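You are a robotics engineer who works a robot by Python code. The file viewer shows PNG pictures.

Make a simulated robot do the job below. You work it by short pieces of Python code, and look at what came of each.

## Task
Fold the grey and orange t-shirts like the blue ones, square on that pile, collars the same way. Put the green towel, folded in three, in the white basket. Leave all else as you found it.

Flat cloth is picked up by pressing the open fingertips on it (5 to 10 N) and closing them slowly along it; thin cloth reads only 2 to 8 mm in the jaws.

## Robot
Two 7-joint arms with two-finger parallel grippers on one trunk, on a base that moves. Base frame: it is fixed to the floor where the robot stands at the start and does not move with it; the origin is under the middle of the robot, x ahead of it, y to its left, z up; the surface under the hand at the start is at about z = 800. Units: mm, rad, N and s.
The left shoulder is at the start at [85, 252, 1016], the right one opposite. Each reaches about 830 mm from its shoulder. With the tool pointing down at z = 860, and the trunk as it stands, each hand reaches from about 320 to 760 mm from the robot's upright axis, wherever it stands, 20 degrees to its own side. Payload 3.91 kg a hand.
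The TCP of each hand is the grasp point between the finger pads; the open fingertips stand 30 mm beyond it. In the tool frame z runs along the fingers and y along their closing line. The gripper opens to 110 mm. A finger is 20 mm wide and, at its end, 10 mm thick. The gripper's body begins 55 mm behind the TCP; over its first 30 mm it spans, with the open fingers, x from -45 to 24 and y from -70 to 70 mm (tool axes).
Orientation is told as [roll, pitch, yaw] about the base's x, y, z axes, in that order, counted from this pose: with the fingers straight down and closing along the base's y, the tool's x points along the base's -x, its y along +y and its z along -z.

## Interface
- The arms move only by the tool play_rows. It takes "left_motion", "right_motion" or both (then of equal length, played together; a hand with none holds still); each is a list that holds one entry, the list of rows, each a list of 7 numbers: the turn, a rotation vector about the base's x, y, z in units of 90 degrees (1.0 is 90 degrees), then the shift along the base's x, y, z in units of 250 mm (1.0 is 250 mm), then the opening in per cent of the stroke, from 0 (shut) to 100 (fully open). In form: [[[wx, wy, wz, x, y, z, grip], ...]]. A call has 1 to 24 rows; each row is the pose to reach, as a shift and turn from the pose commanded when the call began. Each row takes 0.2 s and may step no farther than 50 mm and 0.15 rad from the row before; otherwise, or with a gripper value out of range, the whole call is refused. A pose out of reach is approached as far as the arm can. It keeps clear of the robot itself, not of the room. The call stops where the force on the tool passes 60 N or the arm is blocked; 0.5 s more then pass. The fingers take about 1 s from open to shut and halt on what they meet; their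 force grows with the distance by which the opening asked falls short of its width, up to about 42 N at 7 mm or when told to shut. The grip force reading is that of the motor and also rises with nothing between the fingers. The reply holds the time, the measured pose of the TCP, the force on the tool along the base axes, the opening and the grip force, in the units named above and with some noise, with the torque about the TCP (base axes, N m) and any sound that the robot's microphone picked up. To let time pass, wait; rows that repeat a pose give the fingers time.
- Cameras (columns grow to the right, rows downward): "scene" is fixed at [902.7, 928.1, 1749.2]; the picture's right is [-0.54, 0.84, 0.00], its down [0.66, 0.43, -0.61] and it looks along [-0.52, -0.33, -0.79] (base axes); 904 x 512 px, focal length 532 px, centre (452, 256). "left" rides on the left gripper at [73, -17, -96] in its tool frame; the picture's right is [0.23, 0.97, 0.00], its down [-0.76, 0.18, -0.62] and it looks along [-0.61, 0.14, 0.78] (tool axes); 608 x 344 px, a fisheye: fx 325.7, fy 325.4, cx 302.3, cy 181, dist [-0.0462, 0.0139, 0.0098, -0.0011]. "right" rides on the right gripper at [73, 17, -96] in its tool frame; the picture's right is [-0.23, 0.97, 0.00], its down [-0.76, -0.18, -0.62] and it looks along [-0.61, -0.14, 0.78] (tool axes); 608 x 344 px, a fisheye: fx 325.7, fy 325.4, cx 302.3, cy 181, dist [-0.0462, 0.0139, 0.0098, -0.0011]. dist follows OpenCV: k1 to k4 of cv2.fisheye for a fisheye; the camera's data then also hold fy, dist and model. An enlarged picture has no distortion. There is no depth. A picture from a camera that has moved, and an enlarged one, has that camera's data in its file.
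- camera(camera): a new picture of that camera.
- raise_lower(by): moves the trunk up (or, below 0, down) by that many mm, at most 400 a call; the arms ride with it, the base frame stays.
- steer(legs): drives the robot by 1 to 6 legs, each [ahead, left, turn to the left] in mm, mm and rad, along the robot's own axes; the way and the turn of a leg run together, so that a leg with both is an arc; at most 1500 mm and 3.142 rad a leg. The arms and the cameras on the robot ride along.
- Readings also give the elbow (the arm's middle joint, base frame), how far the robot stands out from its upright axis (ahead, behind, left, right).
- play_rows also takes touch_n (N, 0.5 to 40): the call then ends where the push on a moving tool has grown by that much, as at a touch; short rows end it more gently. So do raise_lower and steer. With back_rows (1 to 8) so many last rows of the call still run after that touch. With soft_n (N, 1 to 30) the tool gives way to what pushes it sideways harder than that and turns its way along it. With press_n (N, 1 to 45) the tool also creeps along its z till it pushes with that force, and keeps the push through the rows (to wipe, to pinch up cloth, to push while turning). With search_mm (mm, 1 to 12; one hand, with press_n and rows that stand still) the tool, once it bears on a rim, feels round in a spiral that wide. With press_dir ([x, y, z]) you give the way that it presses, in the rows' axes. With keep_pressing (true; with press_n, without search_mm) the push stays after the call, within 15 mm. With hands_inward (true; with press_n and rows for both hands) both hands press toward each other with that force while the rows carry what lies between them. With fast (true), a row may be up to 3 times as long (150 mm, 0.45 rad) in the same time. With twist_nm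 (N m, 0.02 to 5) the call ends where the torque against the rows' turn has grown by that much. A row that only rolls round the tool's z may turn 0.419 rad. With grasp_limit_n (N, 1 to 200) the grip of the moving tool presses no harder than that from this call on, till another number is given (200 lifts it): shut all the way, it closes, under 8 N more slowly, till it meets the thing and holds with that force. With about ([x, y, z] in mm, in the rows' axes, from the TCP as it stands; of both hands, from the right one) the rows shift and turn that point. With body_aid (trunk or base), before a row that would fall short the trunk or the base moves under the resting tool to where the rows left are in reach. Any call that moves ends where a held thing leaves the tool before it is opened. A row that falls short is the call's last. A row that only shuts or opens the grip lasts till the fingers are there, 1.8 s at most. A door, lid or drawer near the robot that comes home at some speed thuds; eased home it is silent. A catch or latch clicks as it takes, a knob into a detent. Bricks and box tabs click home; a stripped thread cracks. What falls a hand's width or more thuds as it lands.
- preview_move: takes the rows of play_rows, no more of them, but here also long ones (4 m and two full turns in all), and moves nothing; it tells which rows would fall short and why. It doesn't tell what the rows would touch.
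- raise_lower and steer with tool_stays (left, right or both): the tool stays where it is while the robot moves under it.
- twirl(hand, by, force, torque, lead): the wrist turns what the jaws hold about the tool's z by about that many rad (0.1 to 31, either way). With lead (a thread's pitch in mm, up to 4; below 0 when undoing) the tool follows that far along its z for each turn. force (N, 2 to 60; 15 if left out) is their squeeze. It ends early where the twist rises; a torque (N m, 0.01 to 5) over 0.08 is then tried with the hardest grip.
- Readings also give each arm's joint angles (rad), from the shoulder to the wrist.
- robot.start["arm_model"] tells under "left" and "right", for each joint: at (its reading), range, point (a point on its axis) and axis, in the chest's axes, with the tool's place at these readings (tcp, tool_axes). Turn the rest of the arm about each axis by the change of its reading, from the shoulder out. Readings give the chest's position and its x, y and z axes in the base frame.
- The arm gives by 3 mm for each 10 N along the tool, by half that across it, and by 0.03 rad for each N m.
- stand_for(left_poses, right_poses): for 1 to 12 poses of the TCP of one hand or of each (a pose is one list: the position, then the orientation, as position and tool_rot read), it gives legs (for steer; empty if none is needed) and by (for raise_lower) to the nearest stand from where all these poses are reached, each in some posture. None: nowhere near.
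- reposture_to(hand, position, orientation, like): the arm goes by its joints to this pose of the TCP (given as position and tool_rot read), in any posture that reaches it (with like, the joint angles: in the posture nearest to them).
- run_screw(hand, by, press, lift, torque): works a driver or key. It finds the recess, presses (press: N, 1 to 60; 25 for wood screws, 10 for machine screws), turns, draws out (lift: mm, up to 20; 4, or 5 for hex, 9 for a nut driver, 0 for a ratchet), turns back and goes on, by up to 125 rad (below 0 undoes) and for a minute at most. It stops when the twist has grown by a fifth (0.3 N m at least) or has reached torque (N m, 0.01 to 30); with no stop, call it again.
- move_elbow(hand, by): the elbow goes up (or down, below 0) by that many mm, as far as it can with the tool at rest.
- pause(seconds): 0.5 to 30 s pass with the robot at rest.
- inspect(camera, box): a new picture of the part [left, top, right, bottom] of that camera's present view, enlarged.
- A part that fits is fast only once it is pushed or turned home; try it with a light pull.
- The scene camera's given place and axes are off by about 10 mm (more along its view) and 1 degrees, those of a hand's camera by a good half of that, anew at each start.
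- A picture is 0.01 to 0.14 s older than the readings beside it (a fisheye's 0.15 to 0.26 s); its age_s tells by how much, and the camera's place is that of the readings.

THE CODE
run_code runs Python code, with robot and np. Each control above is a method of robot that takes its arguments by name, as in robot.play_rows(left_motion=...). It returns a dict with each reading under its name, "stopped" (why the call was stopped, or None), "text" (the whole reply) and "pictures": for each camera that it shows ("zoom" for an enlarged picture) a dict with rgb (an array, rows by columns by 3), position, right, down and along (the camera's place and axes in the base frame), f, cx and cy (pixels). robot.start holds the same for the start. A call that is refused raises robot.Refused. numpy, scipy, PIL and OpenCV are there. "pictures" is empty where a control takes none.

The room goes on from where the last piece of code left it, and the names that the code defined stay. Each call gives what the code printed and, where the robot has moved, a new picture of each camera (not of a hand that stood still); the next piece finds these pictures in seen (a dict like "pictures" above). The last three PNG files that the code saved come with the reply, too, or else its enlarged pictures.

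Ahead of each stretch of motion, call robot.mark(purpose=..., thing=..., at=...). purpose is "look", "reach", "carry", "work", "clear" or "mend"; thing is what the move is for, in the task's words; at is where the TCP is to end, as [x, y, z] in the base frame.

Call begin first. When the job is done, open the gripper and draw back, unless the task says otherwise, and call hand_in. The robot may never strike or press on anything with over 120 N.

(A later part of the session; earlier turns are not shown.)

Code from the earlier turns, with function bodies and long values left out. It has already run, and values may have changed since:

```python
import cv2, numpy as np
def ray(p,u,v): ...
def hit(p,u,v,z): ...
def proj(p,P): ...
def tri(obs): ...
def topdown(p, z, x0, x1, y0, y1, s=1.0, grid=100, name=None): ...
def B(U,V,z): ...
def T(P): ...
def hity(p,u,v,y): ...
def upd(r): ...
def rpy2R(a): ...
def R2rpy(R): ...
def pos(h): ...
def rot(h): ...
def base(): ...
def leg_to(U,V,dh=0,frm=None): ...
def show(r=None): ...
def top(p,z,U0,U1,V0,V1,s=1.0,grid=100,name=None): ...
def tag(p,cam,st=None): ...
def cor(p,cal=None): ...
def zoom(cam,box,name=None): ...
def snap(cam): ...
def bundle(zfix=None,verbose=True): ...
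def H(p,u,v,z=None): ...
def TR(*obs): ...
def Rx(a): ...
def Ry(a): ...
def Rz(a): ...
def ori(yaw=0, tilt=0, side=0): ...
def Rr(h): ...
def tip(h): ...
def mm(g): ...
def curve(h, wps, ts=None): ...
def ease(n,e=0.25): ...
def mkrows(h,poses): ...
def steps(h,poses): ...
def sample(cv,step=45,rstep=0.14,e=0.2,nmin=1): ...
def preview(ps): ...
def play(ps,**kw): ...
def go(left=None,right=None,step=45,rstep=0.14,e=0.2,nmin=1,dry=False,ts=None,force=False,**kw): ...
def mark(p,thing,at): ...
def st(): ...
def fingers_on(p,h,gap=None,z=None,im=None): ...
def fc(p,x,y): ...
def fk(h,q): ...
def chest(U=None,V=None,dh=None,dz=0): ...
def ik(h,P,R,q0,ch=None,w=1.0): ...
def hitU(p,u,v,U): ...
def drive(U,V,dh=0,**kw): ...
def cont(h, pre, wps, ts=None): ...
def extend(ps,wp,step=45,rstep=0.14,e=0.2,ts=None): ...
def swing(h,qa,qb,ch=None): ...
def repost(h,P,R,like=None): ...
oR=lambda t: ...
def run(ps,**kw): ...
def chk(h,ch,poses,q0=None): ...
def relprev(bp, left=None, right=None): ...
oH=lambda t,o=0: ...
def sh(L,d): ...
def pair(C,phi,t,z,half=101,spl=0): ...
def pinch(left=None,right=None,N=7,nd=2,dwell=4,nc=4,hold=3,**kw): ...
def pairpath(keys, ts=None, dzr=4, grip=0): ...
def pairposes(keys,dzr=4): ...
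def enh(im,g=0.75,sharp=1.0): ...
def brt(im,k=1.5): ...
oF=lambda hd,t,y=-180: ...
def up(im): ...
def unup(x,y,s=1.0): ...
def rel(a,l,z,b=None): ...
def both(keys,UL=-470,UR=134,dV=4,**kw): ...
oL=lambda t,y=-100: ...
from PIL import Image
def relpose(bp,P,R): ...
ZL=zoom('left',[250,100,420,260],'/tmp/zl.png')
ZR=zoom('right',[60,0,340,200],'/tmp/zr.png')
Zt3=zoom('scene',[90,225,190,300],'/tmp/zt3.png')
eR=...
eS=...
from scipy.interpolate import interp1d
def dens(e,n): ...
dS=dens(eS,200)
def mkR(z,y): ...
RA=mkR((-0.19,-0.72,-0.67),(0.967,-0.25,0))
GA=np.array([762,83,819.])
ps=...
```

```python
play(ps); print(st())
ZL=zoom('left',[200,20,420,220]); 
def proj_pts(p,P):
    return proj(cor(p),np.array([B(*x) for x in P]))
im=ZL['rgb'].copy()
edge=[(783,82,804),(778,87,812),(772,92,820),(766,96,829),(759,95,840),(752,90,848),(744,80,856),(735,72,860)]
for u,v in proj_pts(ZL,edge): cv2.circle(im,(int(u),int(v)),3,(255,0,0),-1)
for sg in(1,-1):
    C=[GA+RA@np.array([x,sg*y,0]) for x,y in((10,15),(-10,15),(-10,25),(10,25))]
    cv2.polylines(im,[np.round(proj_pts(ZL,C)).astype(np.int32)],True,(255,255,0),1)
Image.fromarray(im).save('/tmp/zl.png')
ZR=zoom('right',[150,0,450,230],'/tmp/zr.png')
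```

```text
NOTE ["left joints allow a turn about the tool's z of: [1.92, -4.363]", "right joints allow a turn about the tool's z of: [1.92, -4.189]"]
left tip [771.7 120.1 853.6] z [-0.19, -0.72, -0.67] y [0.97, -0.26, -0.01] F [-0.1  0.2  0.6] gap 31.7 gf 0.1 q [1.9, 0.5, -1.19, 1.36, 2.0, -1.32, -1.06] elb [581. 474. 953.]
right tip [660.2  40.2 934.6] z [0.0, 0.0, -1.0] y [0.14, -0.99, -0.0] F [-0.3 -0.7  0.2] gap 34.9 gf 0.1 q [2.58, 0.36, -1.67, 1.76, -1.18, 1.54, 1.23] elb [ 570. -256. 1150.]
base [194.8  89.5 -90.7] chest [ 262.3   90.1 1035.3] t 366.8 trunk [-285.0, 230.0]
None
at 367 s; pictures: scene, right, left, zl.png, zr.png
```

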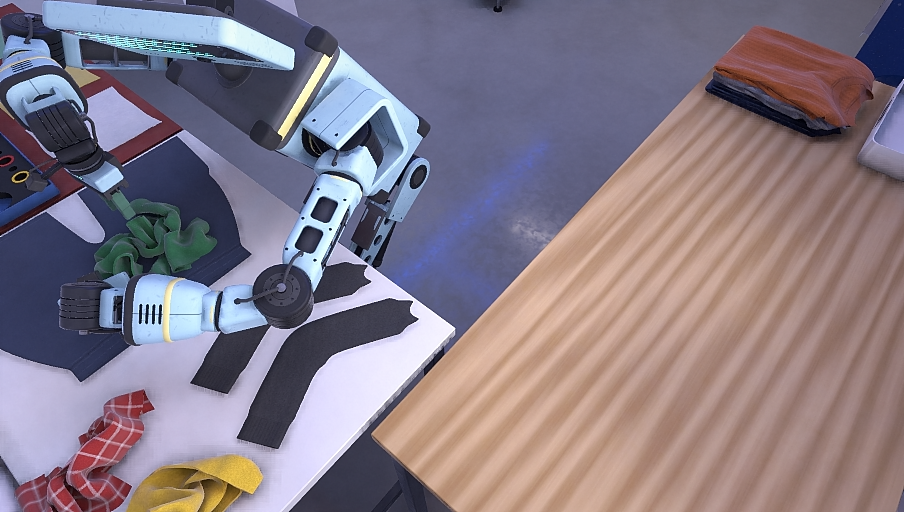

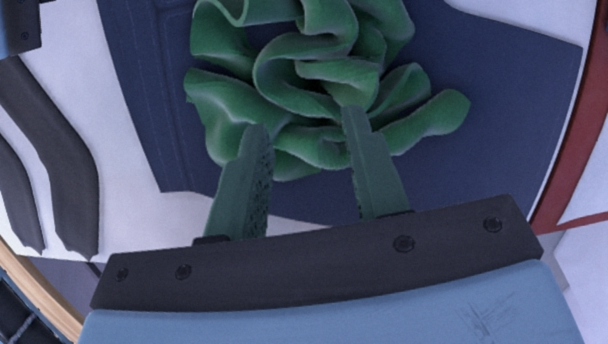

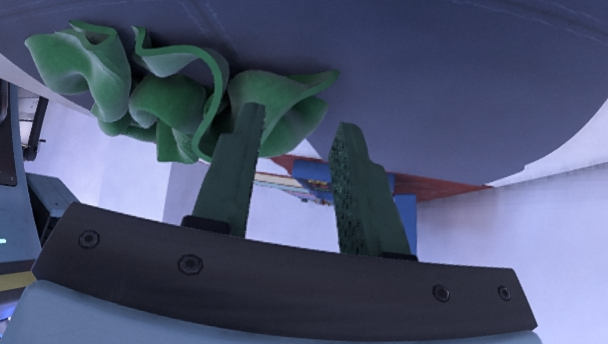

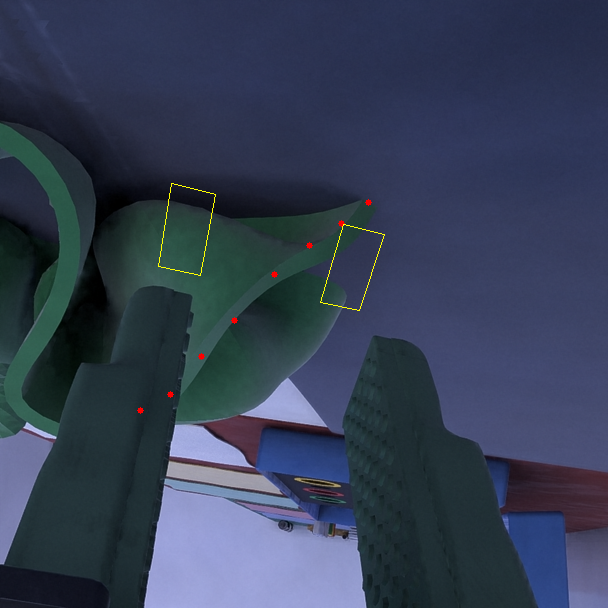

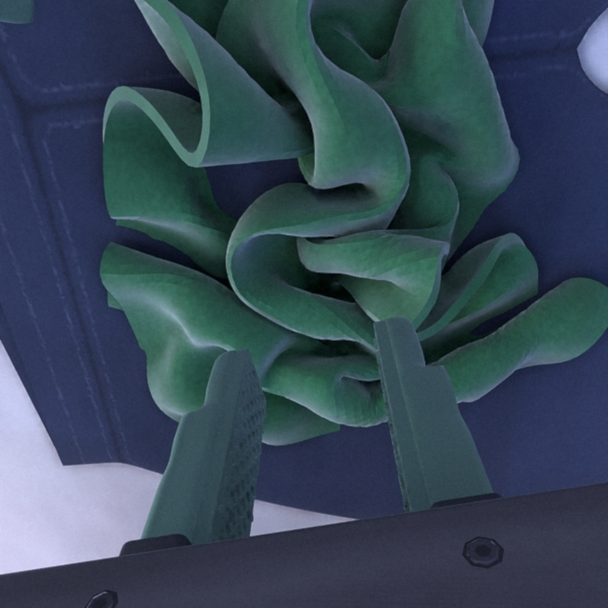

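```python
G=GA+1.5*RA[:,1]+[0,0,0.5]
ps={'left':[(G-30*RA[:,2],RA,mm(31)),(G-8*RA[:,2],RA,mm(31)),(G,RA,mm(30)),(G,RA,mm(20)),(G,RA,0),(G,RA,0)]}
run(ps); print(st())
ZL=zoom('left',[200,20,420,220],'/tmp/zl.png')
```

```text
NOTE ["left joints allow a turn about the tool's z of: [1.92, -4.363]"]
left tip [763.8  82.7 819.2] z [-0.19, -0.72, -0.67] y [0.97, -0.25, 0.0] F [0.2 0.1 0.6] gap 4.3 gf 41.5 q [1.86, 0.44, -1.24, 1.36, 1.96, -1.23, -1.05] elb [584. 455. 938.]
right tip [660.5  40.3 934.5] z [0.0, 0.0, -1.0] y [0.14, -0.99, -0.0] F [-0.2 -1.  -0.3] gap 34.9 gf 0.1 q [2.58, 0.36, -1.67, 1.76, -1.18, 1.54, 1.23] elb [ 570. -256. 1151.]
base [194.8  89.5 -90.7] chest [ 262.1   90.1 1036.4] t 369.4 trunk [-285.0, 230.0]
None
at 369 s; pictures: scene, left, zl.png
```

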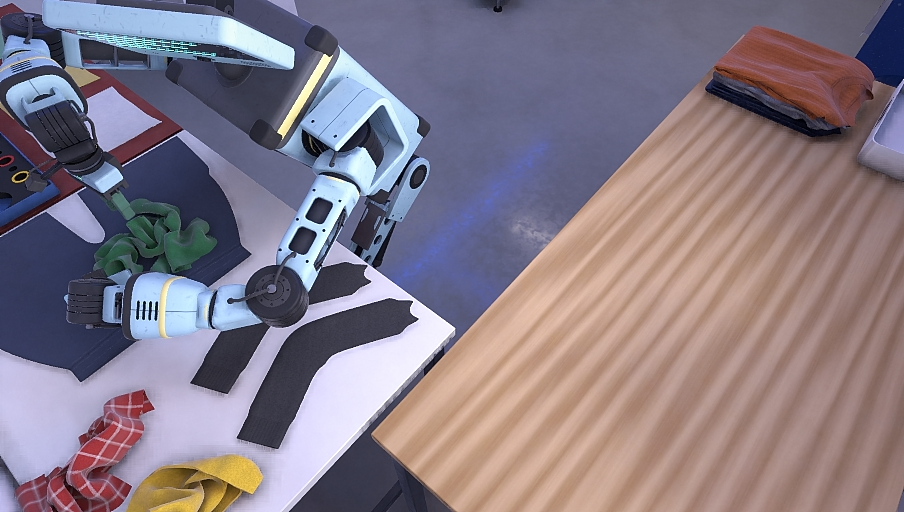

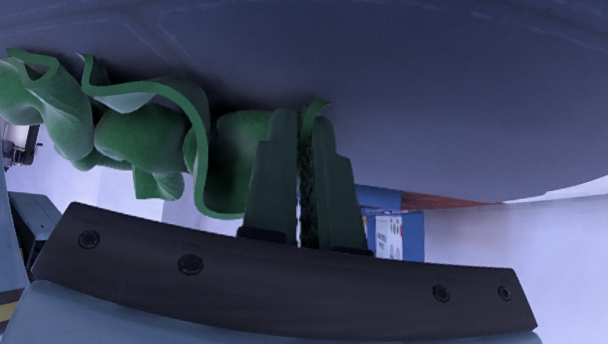

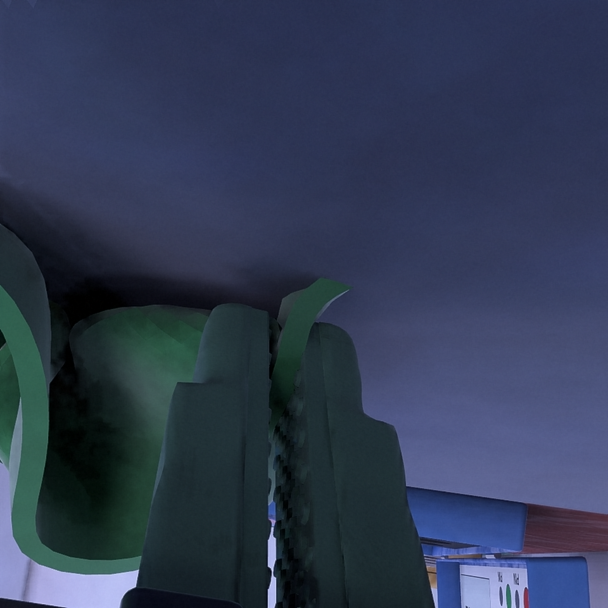

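```python
ZL=zoom('left',[50,20,240,210],'/tmp/zl.png'); ZR=zoom('right',[170,0,310,110],'/tmp/zr.png')
```

```text
at 369 s; pictures: zl.png, zr.png
```

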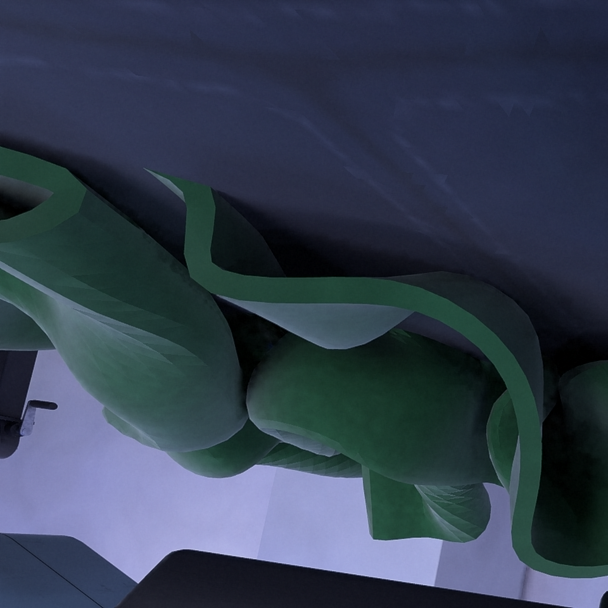

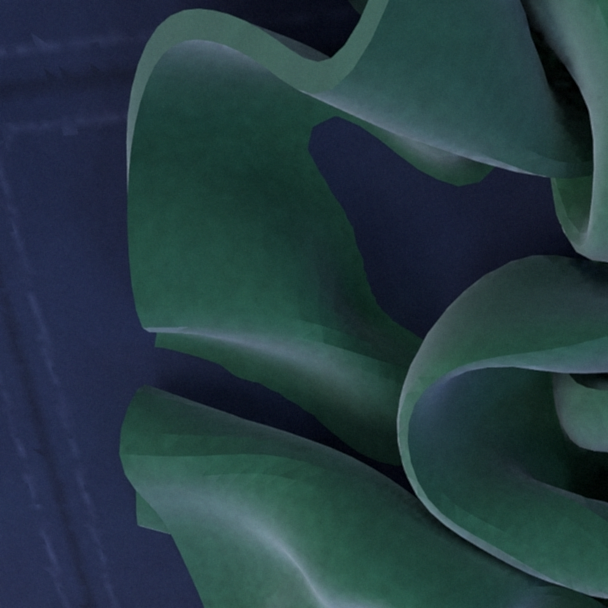

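```python
eL=np.array([(147,169),(185,195),(186,260),(205,290),(260,303),(330,304),(400,307),(450,325),(490,360),(515,410),(520,470),(513,530)],float)
eR=np.array([(156,346),(156,333),(143,328),(131,290),(127,230),(127,170),(135,110),(160,60),(190,40),(240,52),(290,85)],float)
dR=dens(eR,150)
for u,v in eL:
    rs=[TR((ZL,u,v),(ZR,a,b)) for a,b in dR]; e=np.array([r[1].max() for r in rs])
    print((u,v),[(i,np.round(rs[i][0]).tolist(),round(float(e[i]),1)) for i in range(150) if (i==0 or e[i]<=e[i-1]) and (i==149 or e[i]<=e[i+1]) and e[i]<6])
top(cor(ZR),822,640,740,60,160,7,10,'/tmp/t.png');
```

```text
(np.float64(147.0), np.float64(169.0)) [(5, [673.0, 135.0, 806.0], 0.7), (14, [677.0, 137.0, 807.0], 0.1)]
(np.float64(185.0), np.float64(195.0)) [(5, [675.0, 132.0, 809.0], 2.6), (24, [683.0, 136.0, 810.0], 0.1)]
(np.float64(186.0), np.float64(260.0)) [(5, [676.0, 130.0, 818.0], 1.4), (18, [681.0, 132.0, 819.0], 0.0)]
(np.float64(205.0), np.float64(290.0)) [(5, [678.0, 127.0, 822.0], 2.0), (21, [684.0, 131.0, 823.0], 0.0)]
(np.float64(260.0), np.float64(303.0)) [(5, [681.0, 124.0, 823.0], 5.5), (36, [692.0, 129.0, 823.0], 0.0)]
(np.float64(330.0), np.float64(304.0)) [(57, [702.0, 126.0, 821.0], 0.1)]
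(np.float64(400.0), np.float64(307.0)) [(77, [712.0, 123.0, 819.0], 0.1)]
(np.float64(450.0), np.float64(325.0)) [(92, [718.0, 117.0, 819.0], 0.1), (149, [711.0, 96.0, 813.0], 4.9)]
(np.float64(490.0), np.float64(360.0)) [(107, [723.0, 110.0, 823.0], 0.1), (149, [714.0, 93.0, 819.0], 1.0)]
(np.float64(515.0), np.float64(410.0)) [(129, [722.0, 97.0, 829.0], 0.6)]
(np.float64(520.0), np.float64(470.0)) [(129, [724.0, 93.0, 842.0], 1.2)]
(np.float64(513.0), np.float64(530.0)) [(129, [724.0, 90.0, 854.0], 0.6)]
at 369 s; pictures: t.png
```

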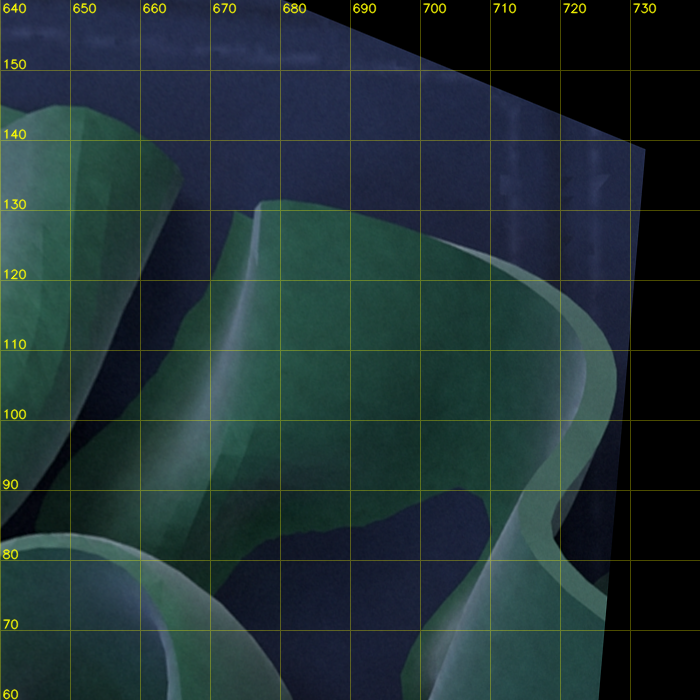

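```python
eB=np.array([0.97,-0.24,0]); nB=np.array([0.24,0.97,0])   # along the edge, outward
def RBf(lean,tilt):
    z=np.array([0,0,-1.])+np.tan(np.radians(lean))*eB-np.tan(np.radians(tilt))*nB
    return mkR(z,-nB)
GB=np.array([696,115,811.])
for dl,Rl in (((0,0,0),RA),((25,25,20),RA),((25,40,30),mkR((-0.1,-0.55,-0.83),(0.99,-0.13,0)))):
  for lean,tilt in ((10,10),(20,10),(30,10)):
    R=RBf(lean,tilt); Pl=tip('left')+dl
    print(dl,lean,tilt,preview({'left':[(Pl,Rl,0)]*2,'right':[(GB-50*R[:,2],R,30),(GB,R,30)]})[:130])
print(np.round(RBf(20,10),2),np.round(Rr('right'),2))
```

```text
(0, 0, 0) 10 10 every row is in reach
(0, 0, 0) 20 10 every row is in reach
(0, 0, 0) 30 10 every row is in reach
(25, 25, 20) 10 10 every row is in reach
(25, 25, 20) 20 10 every row is in reach
(25, 25, 20) 30 10 every row is in reach
(25, 40, 30) 10 10 every row is in reach
(25, 40, 30) 20 10 every row is in reach
(25, 40, 30) 30 10 every row is in reach
[[ 0.9 -0.3  0.3]
 [-0.2 -0.9 -0.2]
 [ 0.3  0.1 -0.9]] [[ 1.   0.1  0. ]
 [ 0.1 -1.   0. ]
 [ 0.  -0.  -1. ]]
at 369 s; pictures: scene
```

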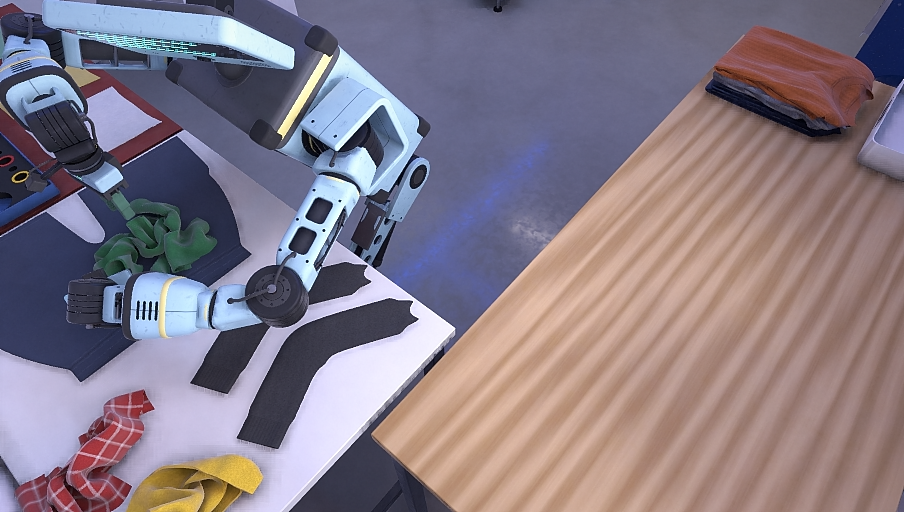

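```python
from scipy.spatial import cKDTree
def boxpts(x0,x1,y0,y1,z0,z1,d=8):
    g=np.meshgrid(*[np.linspace(a,b,max(2,int((b-a)/d)+2)) for a,b in((x0,x1),(y0,y1),(z0,z1))]); return np.c_[g[0].ravel(),g[1].ravel(),g[2].ravel()]
def gpts(h,P,R,gap):
    s=-17 if h=='left' else 17; g=gap/2
    L=[boxpts(-10,10,g,g+10,-25,0),boxpts(-10,10,-g-10,-g,-25,0),boxpts(-12,12,g,g+16,-85,-25),boxpts(-12,12,-g-16,-g,-85,-25),boxpts(-45,24,-70,70,-135,-85),boxpts(-48,48,-48,48,-320,-135,12),boxpts(40,98,s-22,s+22,-160,-108)]
    return np.array(P)+np.vstack(L)@R.T
def clear(Pl,Rl,gl,Pr,Rr_,gr):
    a=gpts('left',Pl,Rl,gl); b=gpts('right',Pr,Rr_,gr); d,i=cKDTree(a).query(b); j=d.argmin(); return round(d[j]),np.round(b[j])
for dl,Rl in (((0,0,0),RA),((25,15,10),RA),((35,25,20),RA),((35,20,25),mkR((-0.35,-0.6,-0.72),(0.9,-0.45,0)))):
  for lean,tilt in ((10,10),(20,10),(30,10),(30,0)):
    R=RBf(lean,tilt); Pl=tip('left')+dl
    print(dl,lean,tilt,clear(Pl,Rl,4,GB,R,38),clear(Pl,Rl,4,GB-50*R[:,2],R,38)[0], 'reach',preview({'left':[(Pl,Rl,0)]})[:30])
```

```text
(0, 0, 0) 10 10 (1, array([712., 164., 927.])) 4 reach every row is in reach
(0, 0, 0) 20 10 (6, array([712., 172., 947.])) 17 reach every row is in reach
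(0, 0, 0) 30 10 (17, array([696., 137., 930.])) 29 reach every row is in reach
(0, 0, 0) 30 0 (26, array([682., 150., 897.])) 32 reach every row is in reach
(25, 15, 10) 10 10 (4, array([738., 177., 942.])) 23 reach every row is in reach
(25, 15, 10) 20 10 (21, array([723., 132., 931.])) 43 reach every row is in reach
(25, 15, 10) 30 10 (30, array([714., 132., 941.])) 55 reach every row is in reach
(25, 15, 10) 30 0 (43, array([709., 117., 943.])) 59 reach every row is in reach
(35, 25, 20) 10 10 (8, array([738., 177., 942.])) 30 reach every row is in reach
(35, 25, 20) 20 10 (30, array([729., 130., 934.])) 52 reach every row is in reach
(35, 25, 20) 30 10 (36, array([726., 129., 948.])) 68 reach every row is in reach
(35, 25, 20) 30 0 (51, array([721., 114., 950.])) 74 reach every row is in reach
(35, 20, 25) 10 10 (20, array([735., 167., 944.])) 41 reach every row is in reach
(35, 20, 25) 20 10 (30, array([756., 123., 944.])) 54 reach every row is in reach
(35, 20, 25) 30 10 (38, array([732., 128., 952.])) 70 reach every row is in reach
(35, 20, 25) 30 0 (54, array([727., 112., 954.])) 86 reach every row is in reach
at 369 s; pictures: scene
```

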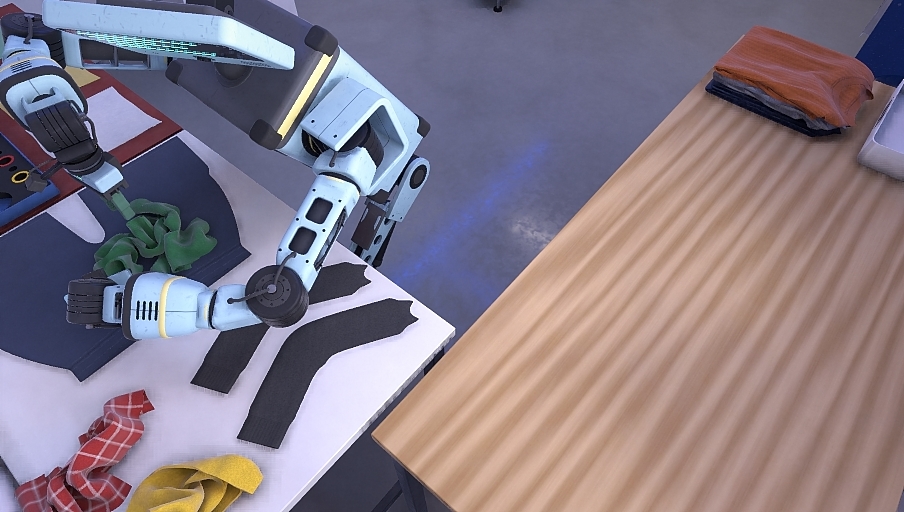

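```python
RB=RBf(22,8); RA2=mkR((-0.35,-0.6,-0.72),(0.9,-0.45,0))
mark('reach','green towel corner',GB)
ps=go(left=[(tip('left')+[30,15,22],RA2),(tip('left')+[38,20,26],RA2)],right=[((668,85,905),RBf(14,4),mm(38)),(GB-52*RB[:,2],RB,mm(38))],ts=[0,1,2],dry=True,step=25)
print([clear(l[0],l[1],4,r[0],r[1],38)[0] for l,r in zip(ps['left'],ps['right'])])
play(ps); print(st())
ZL=zoom('left',[40,10,260,230],'/tmp/zl.png'); ZR=zoom('right',[200,10,400,190]); Image.fromarray(fingers_on(ZR,'right',z=815)).save('/tmp/zr.png')
```

```text
rows 9 every row is in reach
[76, 75, 74, 73, 72, 71, 72, 67, 62]
NOTE ["left joints allow a turn about the tool's z of: [1.571, -4.538]", "right joints allow a turn about the tool's z of: [1.047, -4.887]"]
left tip [801.7 102.3 845.8] z [-0.35, -0.6, -0.72] y [0.88, -0.47, -0.03] F [-0.1  0.2  0.5] gap 4.3 gf 42.4 q [2.0, 0.23, -1.24, 0.88, 2.01, -1.59, -1.38] elb [611. 387. 979.]
right tip [678.6 126.1 858.5] z [0.33, -0.22, -0.92] y [-0.29, -0.95, 0.12] F [-0.4 -0.8  0.2] gap 37.8 gf 0.1 q [2.62, -0.06, -1.9, 1.67, -1.47, 1.45, 1.92] elb [ 578. -117. 1158.]
base [194.8  89.5 -90.7] chest [ 262.2   89.9 1035.5] t 372.1 trunk [-285.0, 230.0]
None
at 372 s; pictures: scene, right, left, zl.png, zr.png
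```

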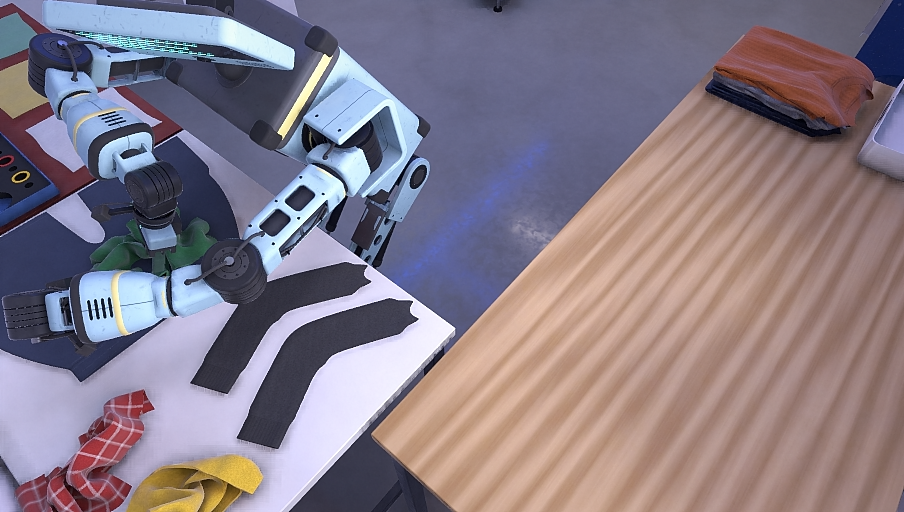

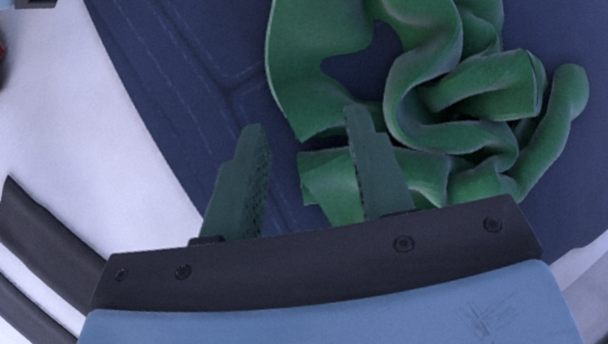

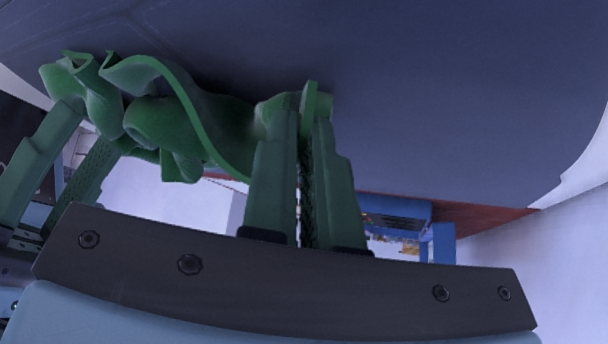

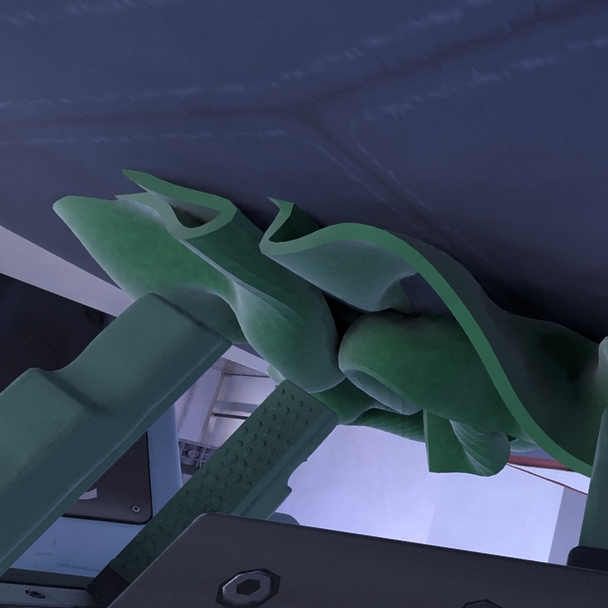

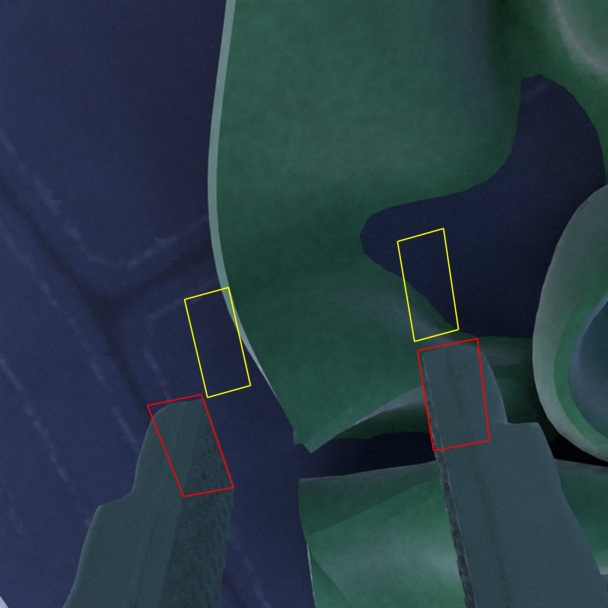

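```python
eL=np.array([(268,198),(278,215),(262,245),(280,255),(320,245),(355,237),(395,250),(430,280),(465,325),(495,380)],float)
eR=np.array([(293,440),(310,452),(282,412),(260,375),(240,335),(222,270),(216,200),(220,120),(232,10)],float)
dR=dens(eR,150)
for u,v in eL:
    rs=[TR((ZL,u,v),(ZR,a,b)) for a,b in dR]; e=np.array([r[1].max() for r in rs])
    print((u,v),[(i,np.round(rs[i][0]).tolist(),round(float(e[i]),1)) for i in range(150) if (i==0 or e[i]<=e[i-1]) and (i==149 or e[i]<=e[i+1]) and e[i]<6])
print('inner notch',TR((ZL,413,273),(ZR,360,238)), TR((ZL,365,312),(ZR,440,320)))
top(cor(ZR),818,650,770,50,170,6,10,'/tmp/t.png');
```

```text
(np.float64(268.0), np.float64(198.0)) [(0, [673.0, 134.0, 807.0], 1.9), (19, [677.0, 134.0, 808.0], 0.0)]
(np.float64(278.0), np.float64(215.0)) [(0, [674.0, 132.0, 811.0], 3.3), (27, [684.0, 134.0, 814.0], 0.0)]
(np.float64(262.0), np.float64(245.0)) [(0, [675.0, 133.0, 821.0], 2.0), (21, [680.0, 133.0, 823.0], 0.1)]
(np.float64(280.0), np.float64(255.0)) [(0, [676.0, 131.0, 822.0], 4.2), (33, [689.0, 133.0, 826.0], 0.1)]
(np.float64(320.0), np.float64(245.0)) [(53, [702.0, 133.0, 822.0], 0.1)]
(np.float64(355.0), np.float64(237.0)) [(68, [712.0, 131.0, 819.0], 0.1)]
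(np.float64(395.0), np.float64(250.0)) [(85, [722.0, 126.0, 820.0], 0.1)]
(np.float64(430.0), np.float64(280.0)) [(103, [730.0, 120.0, 825.0], 0.0)]
(np.float64(465.0), np.float64(325.0)) [(127, [739.0, 113.0, 835.0], 0.1)]
(np.float64(495.0), np.float64(380.0)) [(149, [746.0, 106.0, 848.0], 1.5)]
inner notch (array([703.6, 101.6, 813.2]), array([1., 1.])) (array([680.5,  95.9, 825.2]), array([1.4, 1.4]))
at 372 s; pictures: t.png
```

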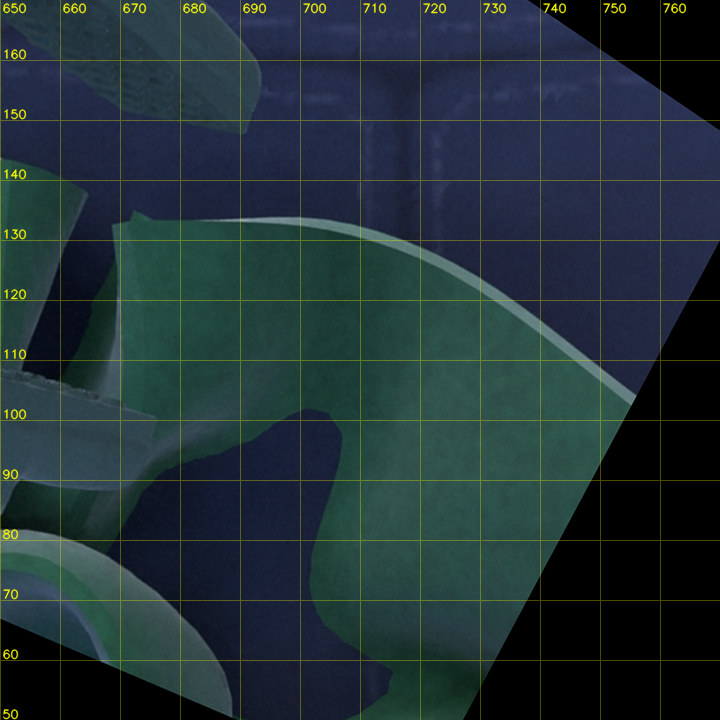

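```python
def camup(z):
    z=np.array(z,float); z/=np.linalg.norm(z); x=np.array([0,0,1.])-z*z[2]; x/=np.linalg.norm(x); return np.c_[x,np.cross(z,x),z]
mark('carry','green towel',(770,185,1150))
ps=go(left=[((795,120,930),mkR((-0.1,-0.4,-0.9),(0.97,-0.2,0))),((775,160,1060),oF(-90,22,-90)),((770,180,1150),oF(-90,42,-90))],
      right=[((650,85,925),RBf(25,-5),mm(36)),((655,10,985),camup((0.62,0.35,-0.7)),mm(34)),((680,-45,1020),camup((0.6,0.72,-0.3)),mm(32))],ts=[0,1,2,3],dry=True,step=36)
print([clear(l[0],l[1],4,r[0],r[1],38)[0] for l,r in zip(ps['left'],ps['right'])])
```

```text
rows 22 every row is in reach
[60, 61, 63, 65, 68, 71, 74, 77, 76, 78, 83, 91, 100, 109, 132, 155, 178, 191, 200, 205, 209, 210]
at 372 s; pictures: scene
```

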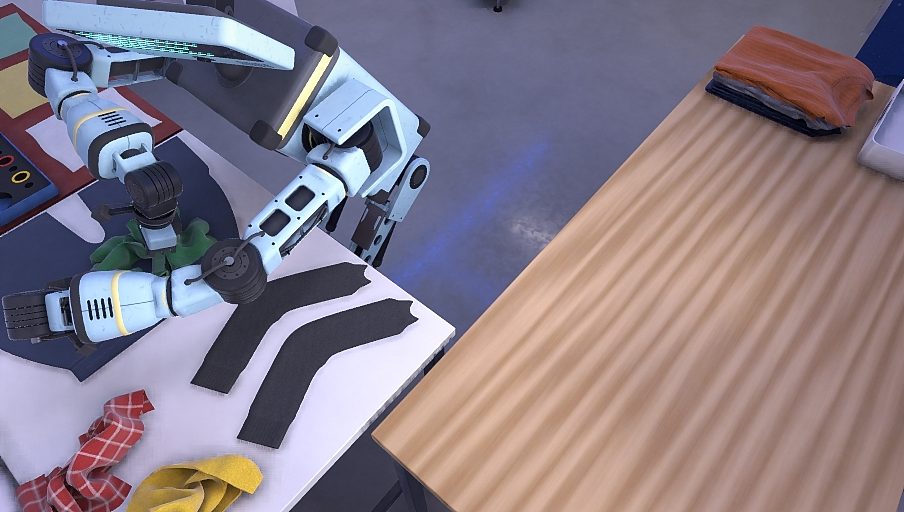

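```python
rest={h:v[12:] for h,v in ps.items()}
play({h:v[:12] for h,v in ps.items()}); print(st())
Zt=zoom('scene',[0,130,290,390],'/tmp/zt.png')
```

```text
NOTE ["left joints allow a turn about the tool's z of: [2.443, -3.491]", "right joints allow a turn about the tool's z of: [1.571, -4.538]"]
left tip [ 780.6  148.2 1018.7] z [0.23, -0.15, -0.96] y [0.97, -0.05, 0.24] F [0.1 0.1 0.3] gap 4.0 gf 41.9 q [2.49, 0.39, -1.41, 1.45, 1.7, -1.64, -0.52] elb [ 586.  435. 1130.]
right tip [651.8  34.3 968.7] z [0.6, 0.21, -0.77] y [0.27, -0.96, -0.05] F [ 0.1 -0.5 -0.8] gap 34.9 gf 0.0 q [2.63, 0.57, -1.59, 2.33, -1.82, 1.37, 1.57] elb [ 539. -321. 1155.]
base [194.7  89.5 -90.7] chest [ 262.3   89.9 1035.4] t 375.4 trunk [-285.0, 230.0]
None
at 376 s; pictures: scene, right, left, zt.png
```

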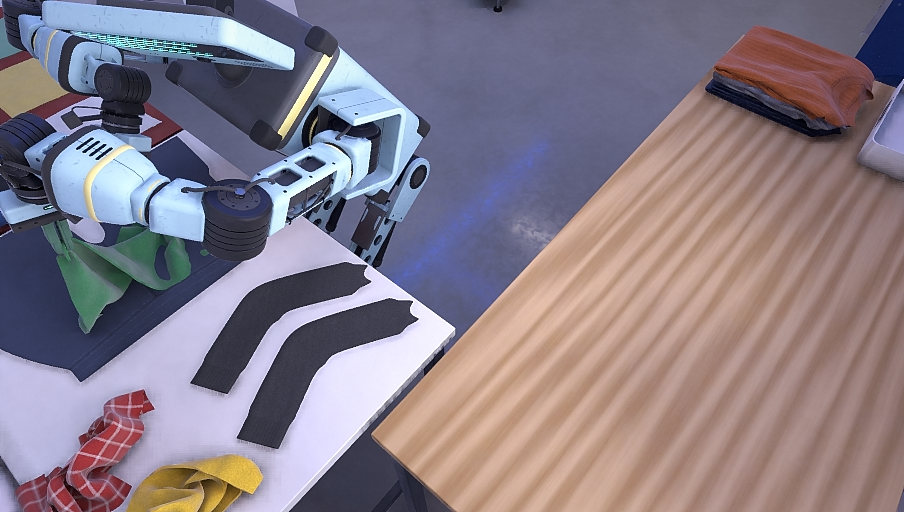

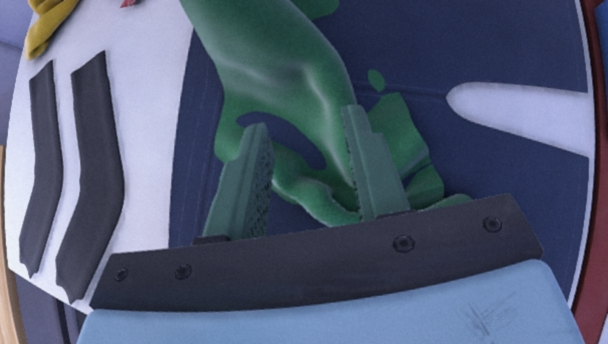

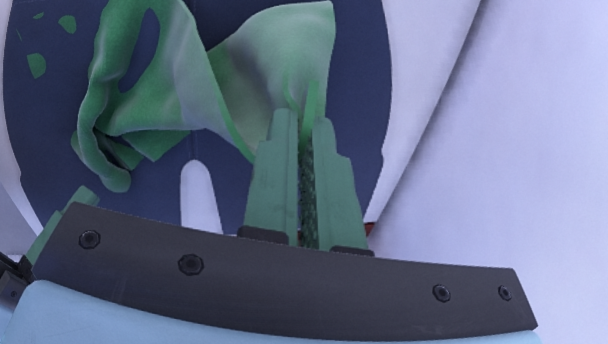

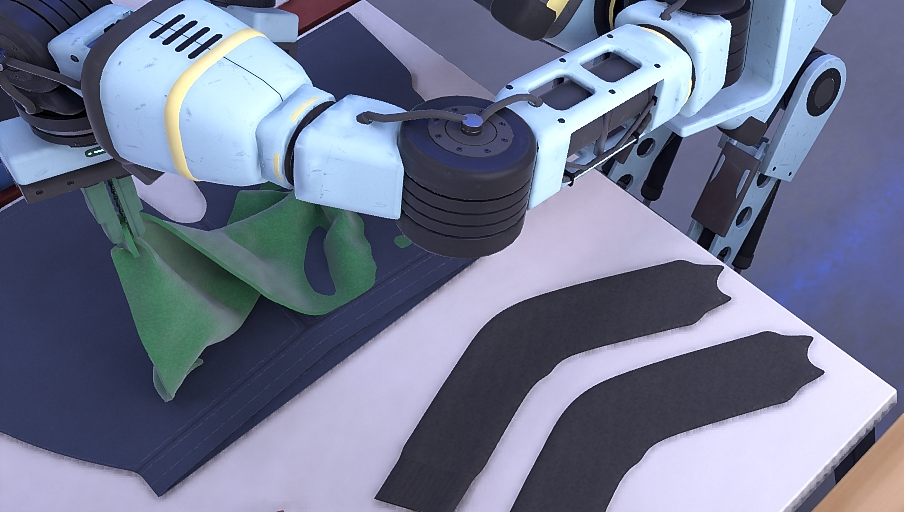

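```python
mark('carry','green towel',(770,180,1330))
ps=go(left=[((772,170,1150),oF(-90,40,-90)),((770,180,1330),oF(-90,66,-90))],
      right=[((668,-25,1010),camup((0.62,0.58,-0.5)),mm(33)),((690,-50,1060),camup((0.58,0.8,-0.12)),mm(32))],ts=[0,1,2.1],step=36); print(st())
Zt=zoom('scene',[0,60,290,400],'/tmp/zt.png')
```

```text
NOTE ["left joints allow a turn about the tool's z of: [2.443, -3.665]", "right joints allow a turn about the tool's z of: [2.618, -4.014]"]
left tip [ 770.1  179.9 1330. ] z [0.91, 0.0, -0.4] y [0.4, -0.0, 0.91] F [ 0.1 -0.2 -0.2] gap 4.0 gf 42.1 q [2.86, 0.35, -1.2, 1.48, 1.11, -1.72, -0.55] elb [ 525.  426. 1238.]
right tip [ 690.1  -50.1 1059.4] z [0.58, 0.8, -0.13] y [0.81, -0.59, 0.0] F [ 1.  -0.1 -1.9] gap 31.7 gf 0.1 q [2.37, 1.3, -1.56, 2.36, -1.82, 0.26, 0.44] elb [ 385. -477. 1048.]
base [194.7  89.5 -90.7] chest [ 262.3   90.  1035.7] t 379.2 trunk [-285.0, 230.0]
None
at 379 s; pictures: scene, right, left, zt.png
```

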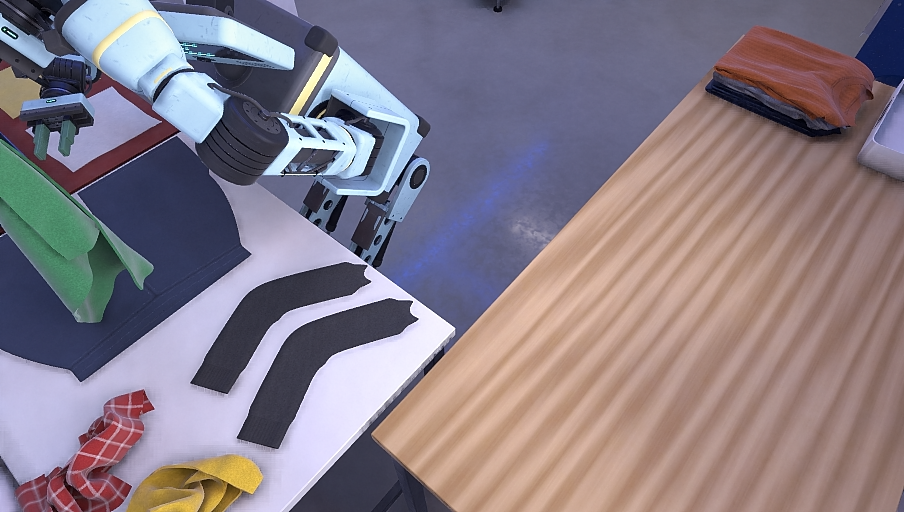

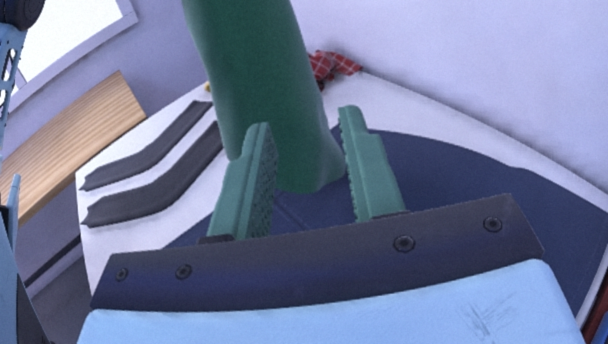

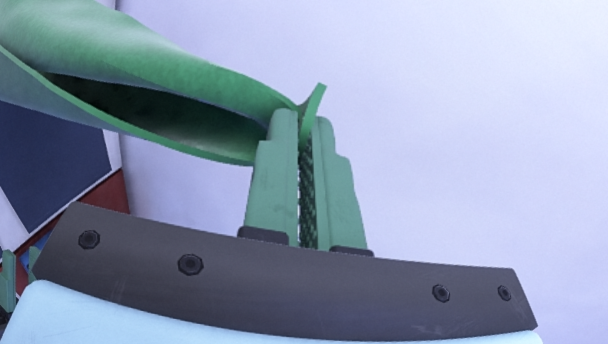

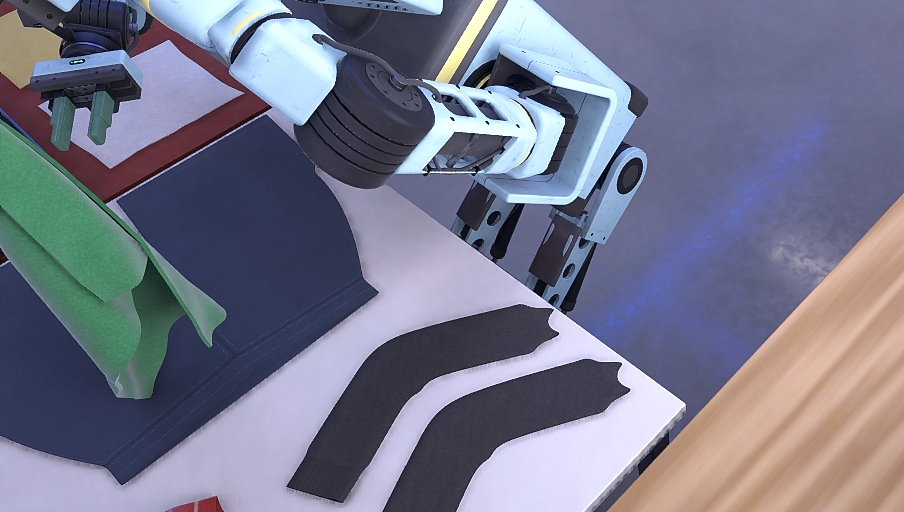

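```python
Zt=zoom('scene',[0,130,200,340],'/tmp/zt.png')
ZL=zoom('left',[0,0,200,200],'/tmp/zl.png')
ZR=zoom('right',[150,0,380,220],'/tmp/zr.png')
```

```text
at 384 s; pictures: zt.png, zl.png, zr.png
```

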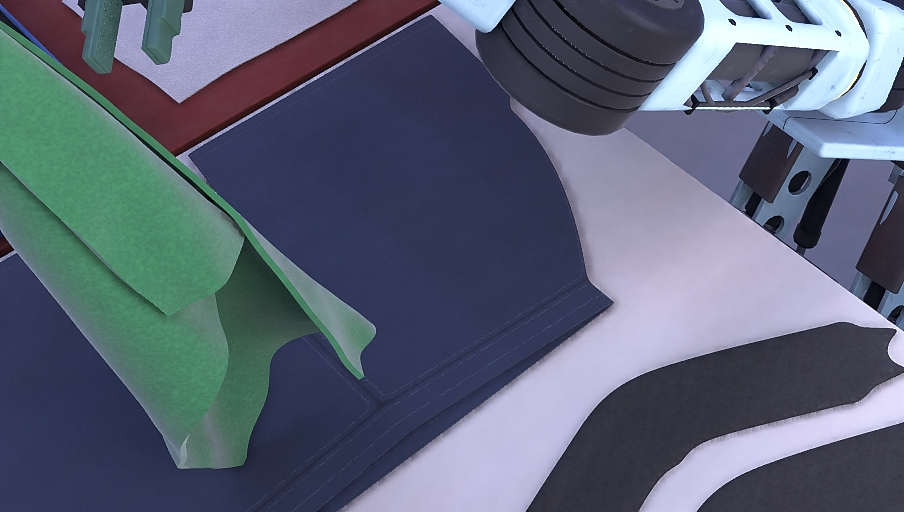

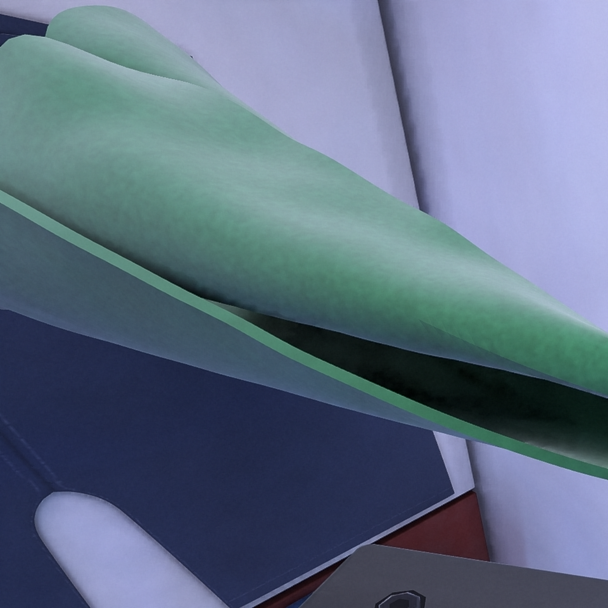

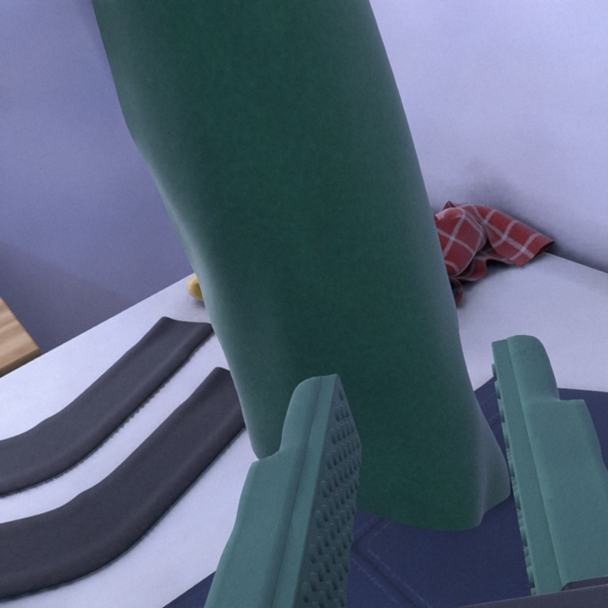

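```python
mark('work','green towel',(745,150,1400))
ps=go(left=[((765,170,1390),camup((0.92,-0.3,-0.2))),((745,150,1400),camup((0.35,-0.93,-0.1)))],dry=True,step=36)
ch=chest(); print(ch)
```

```text
rows 24 left hand would fall short: row 21, 22, 23, 24 (row 21: joint 7 at its end (1 is at the shoulder); short by 2.0 mm and 0.052 rad; another posture of the arm reaches the last pose; with body_aid the robot looks for a place from which the rows are in reach)
(array([ 262.3,   90. , 1035.7]), array([[ 0.8,  0. ,  0.6],
       [-0. ,  1. , -0. ],
       [-0.6,  0. ,  0.8]]))
at 384 s; pictures: scene
```

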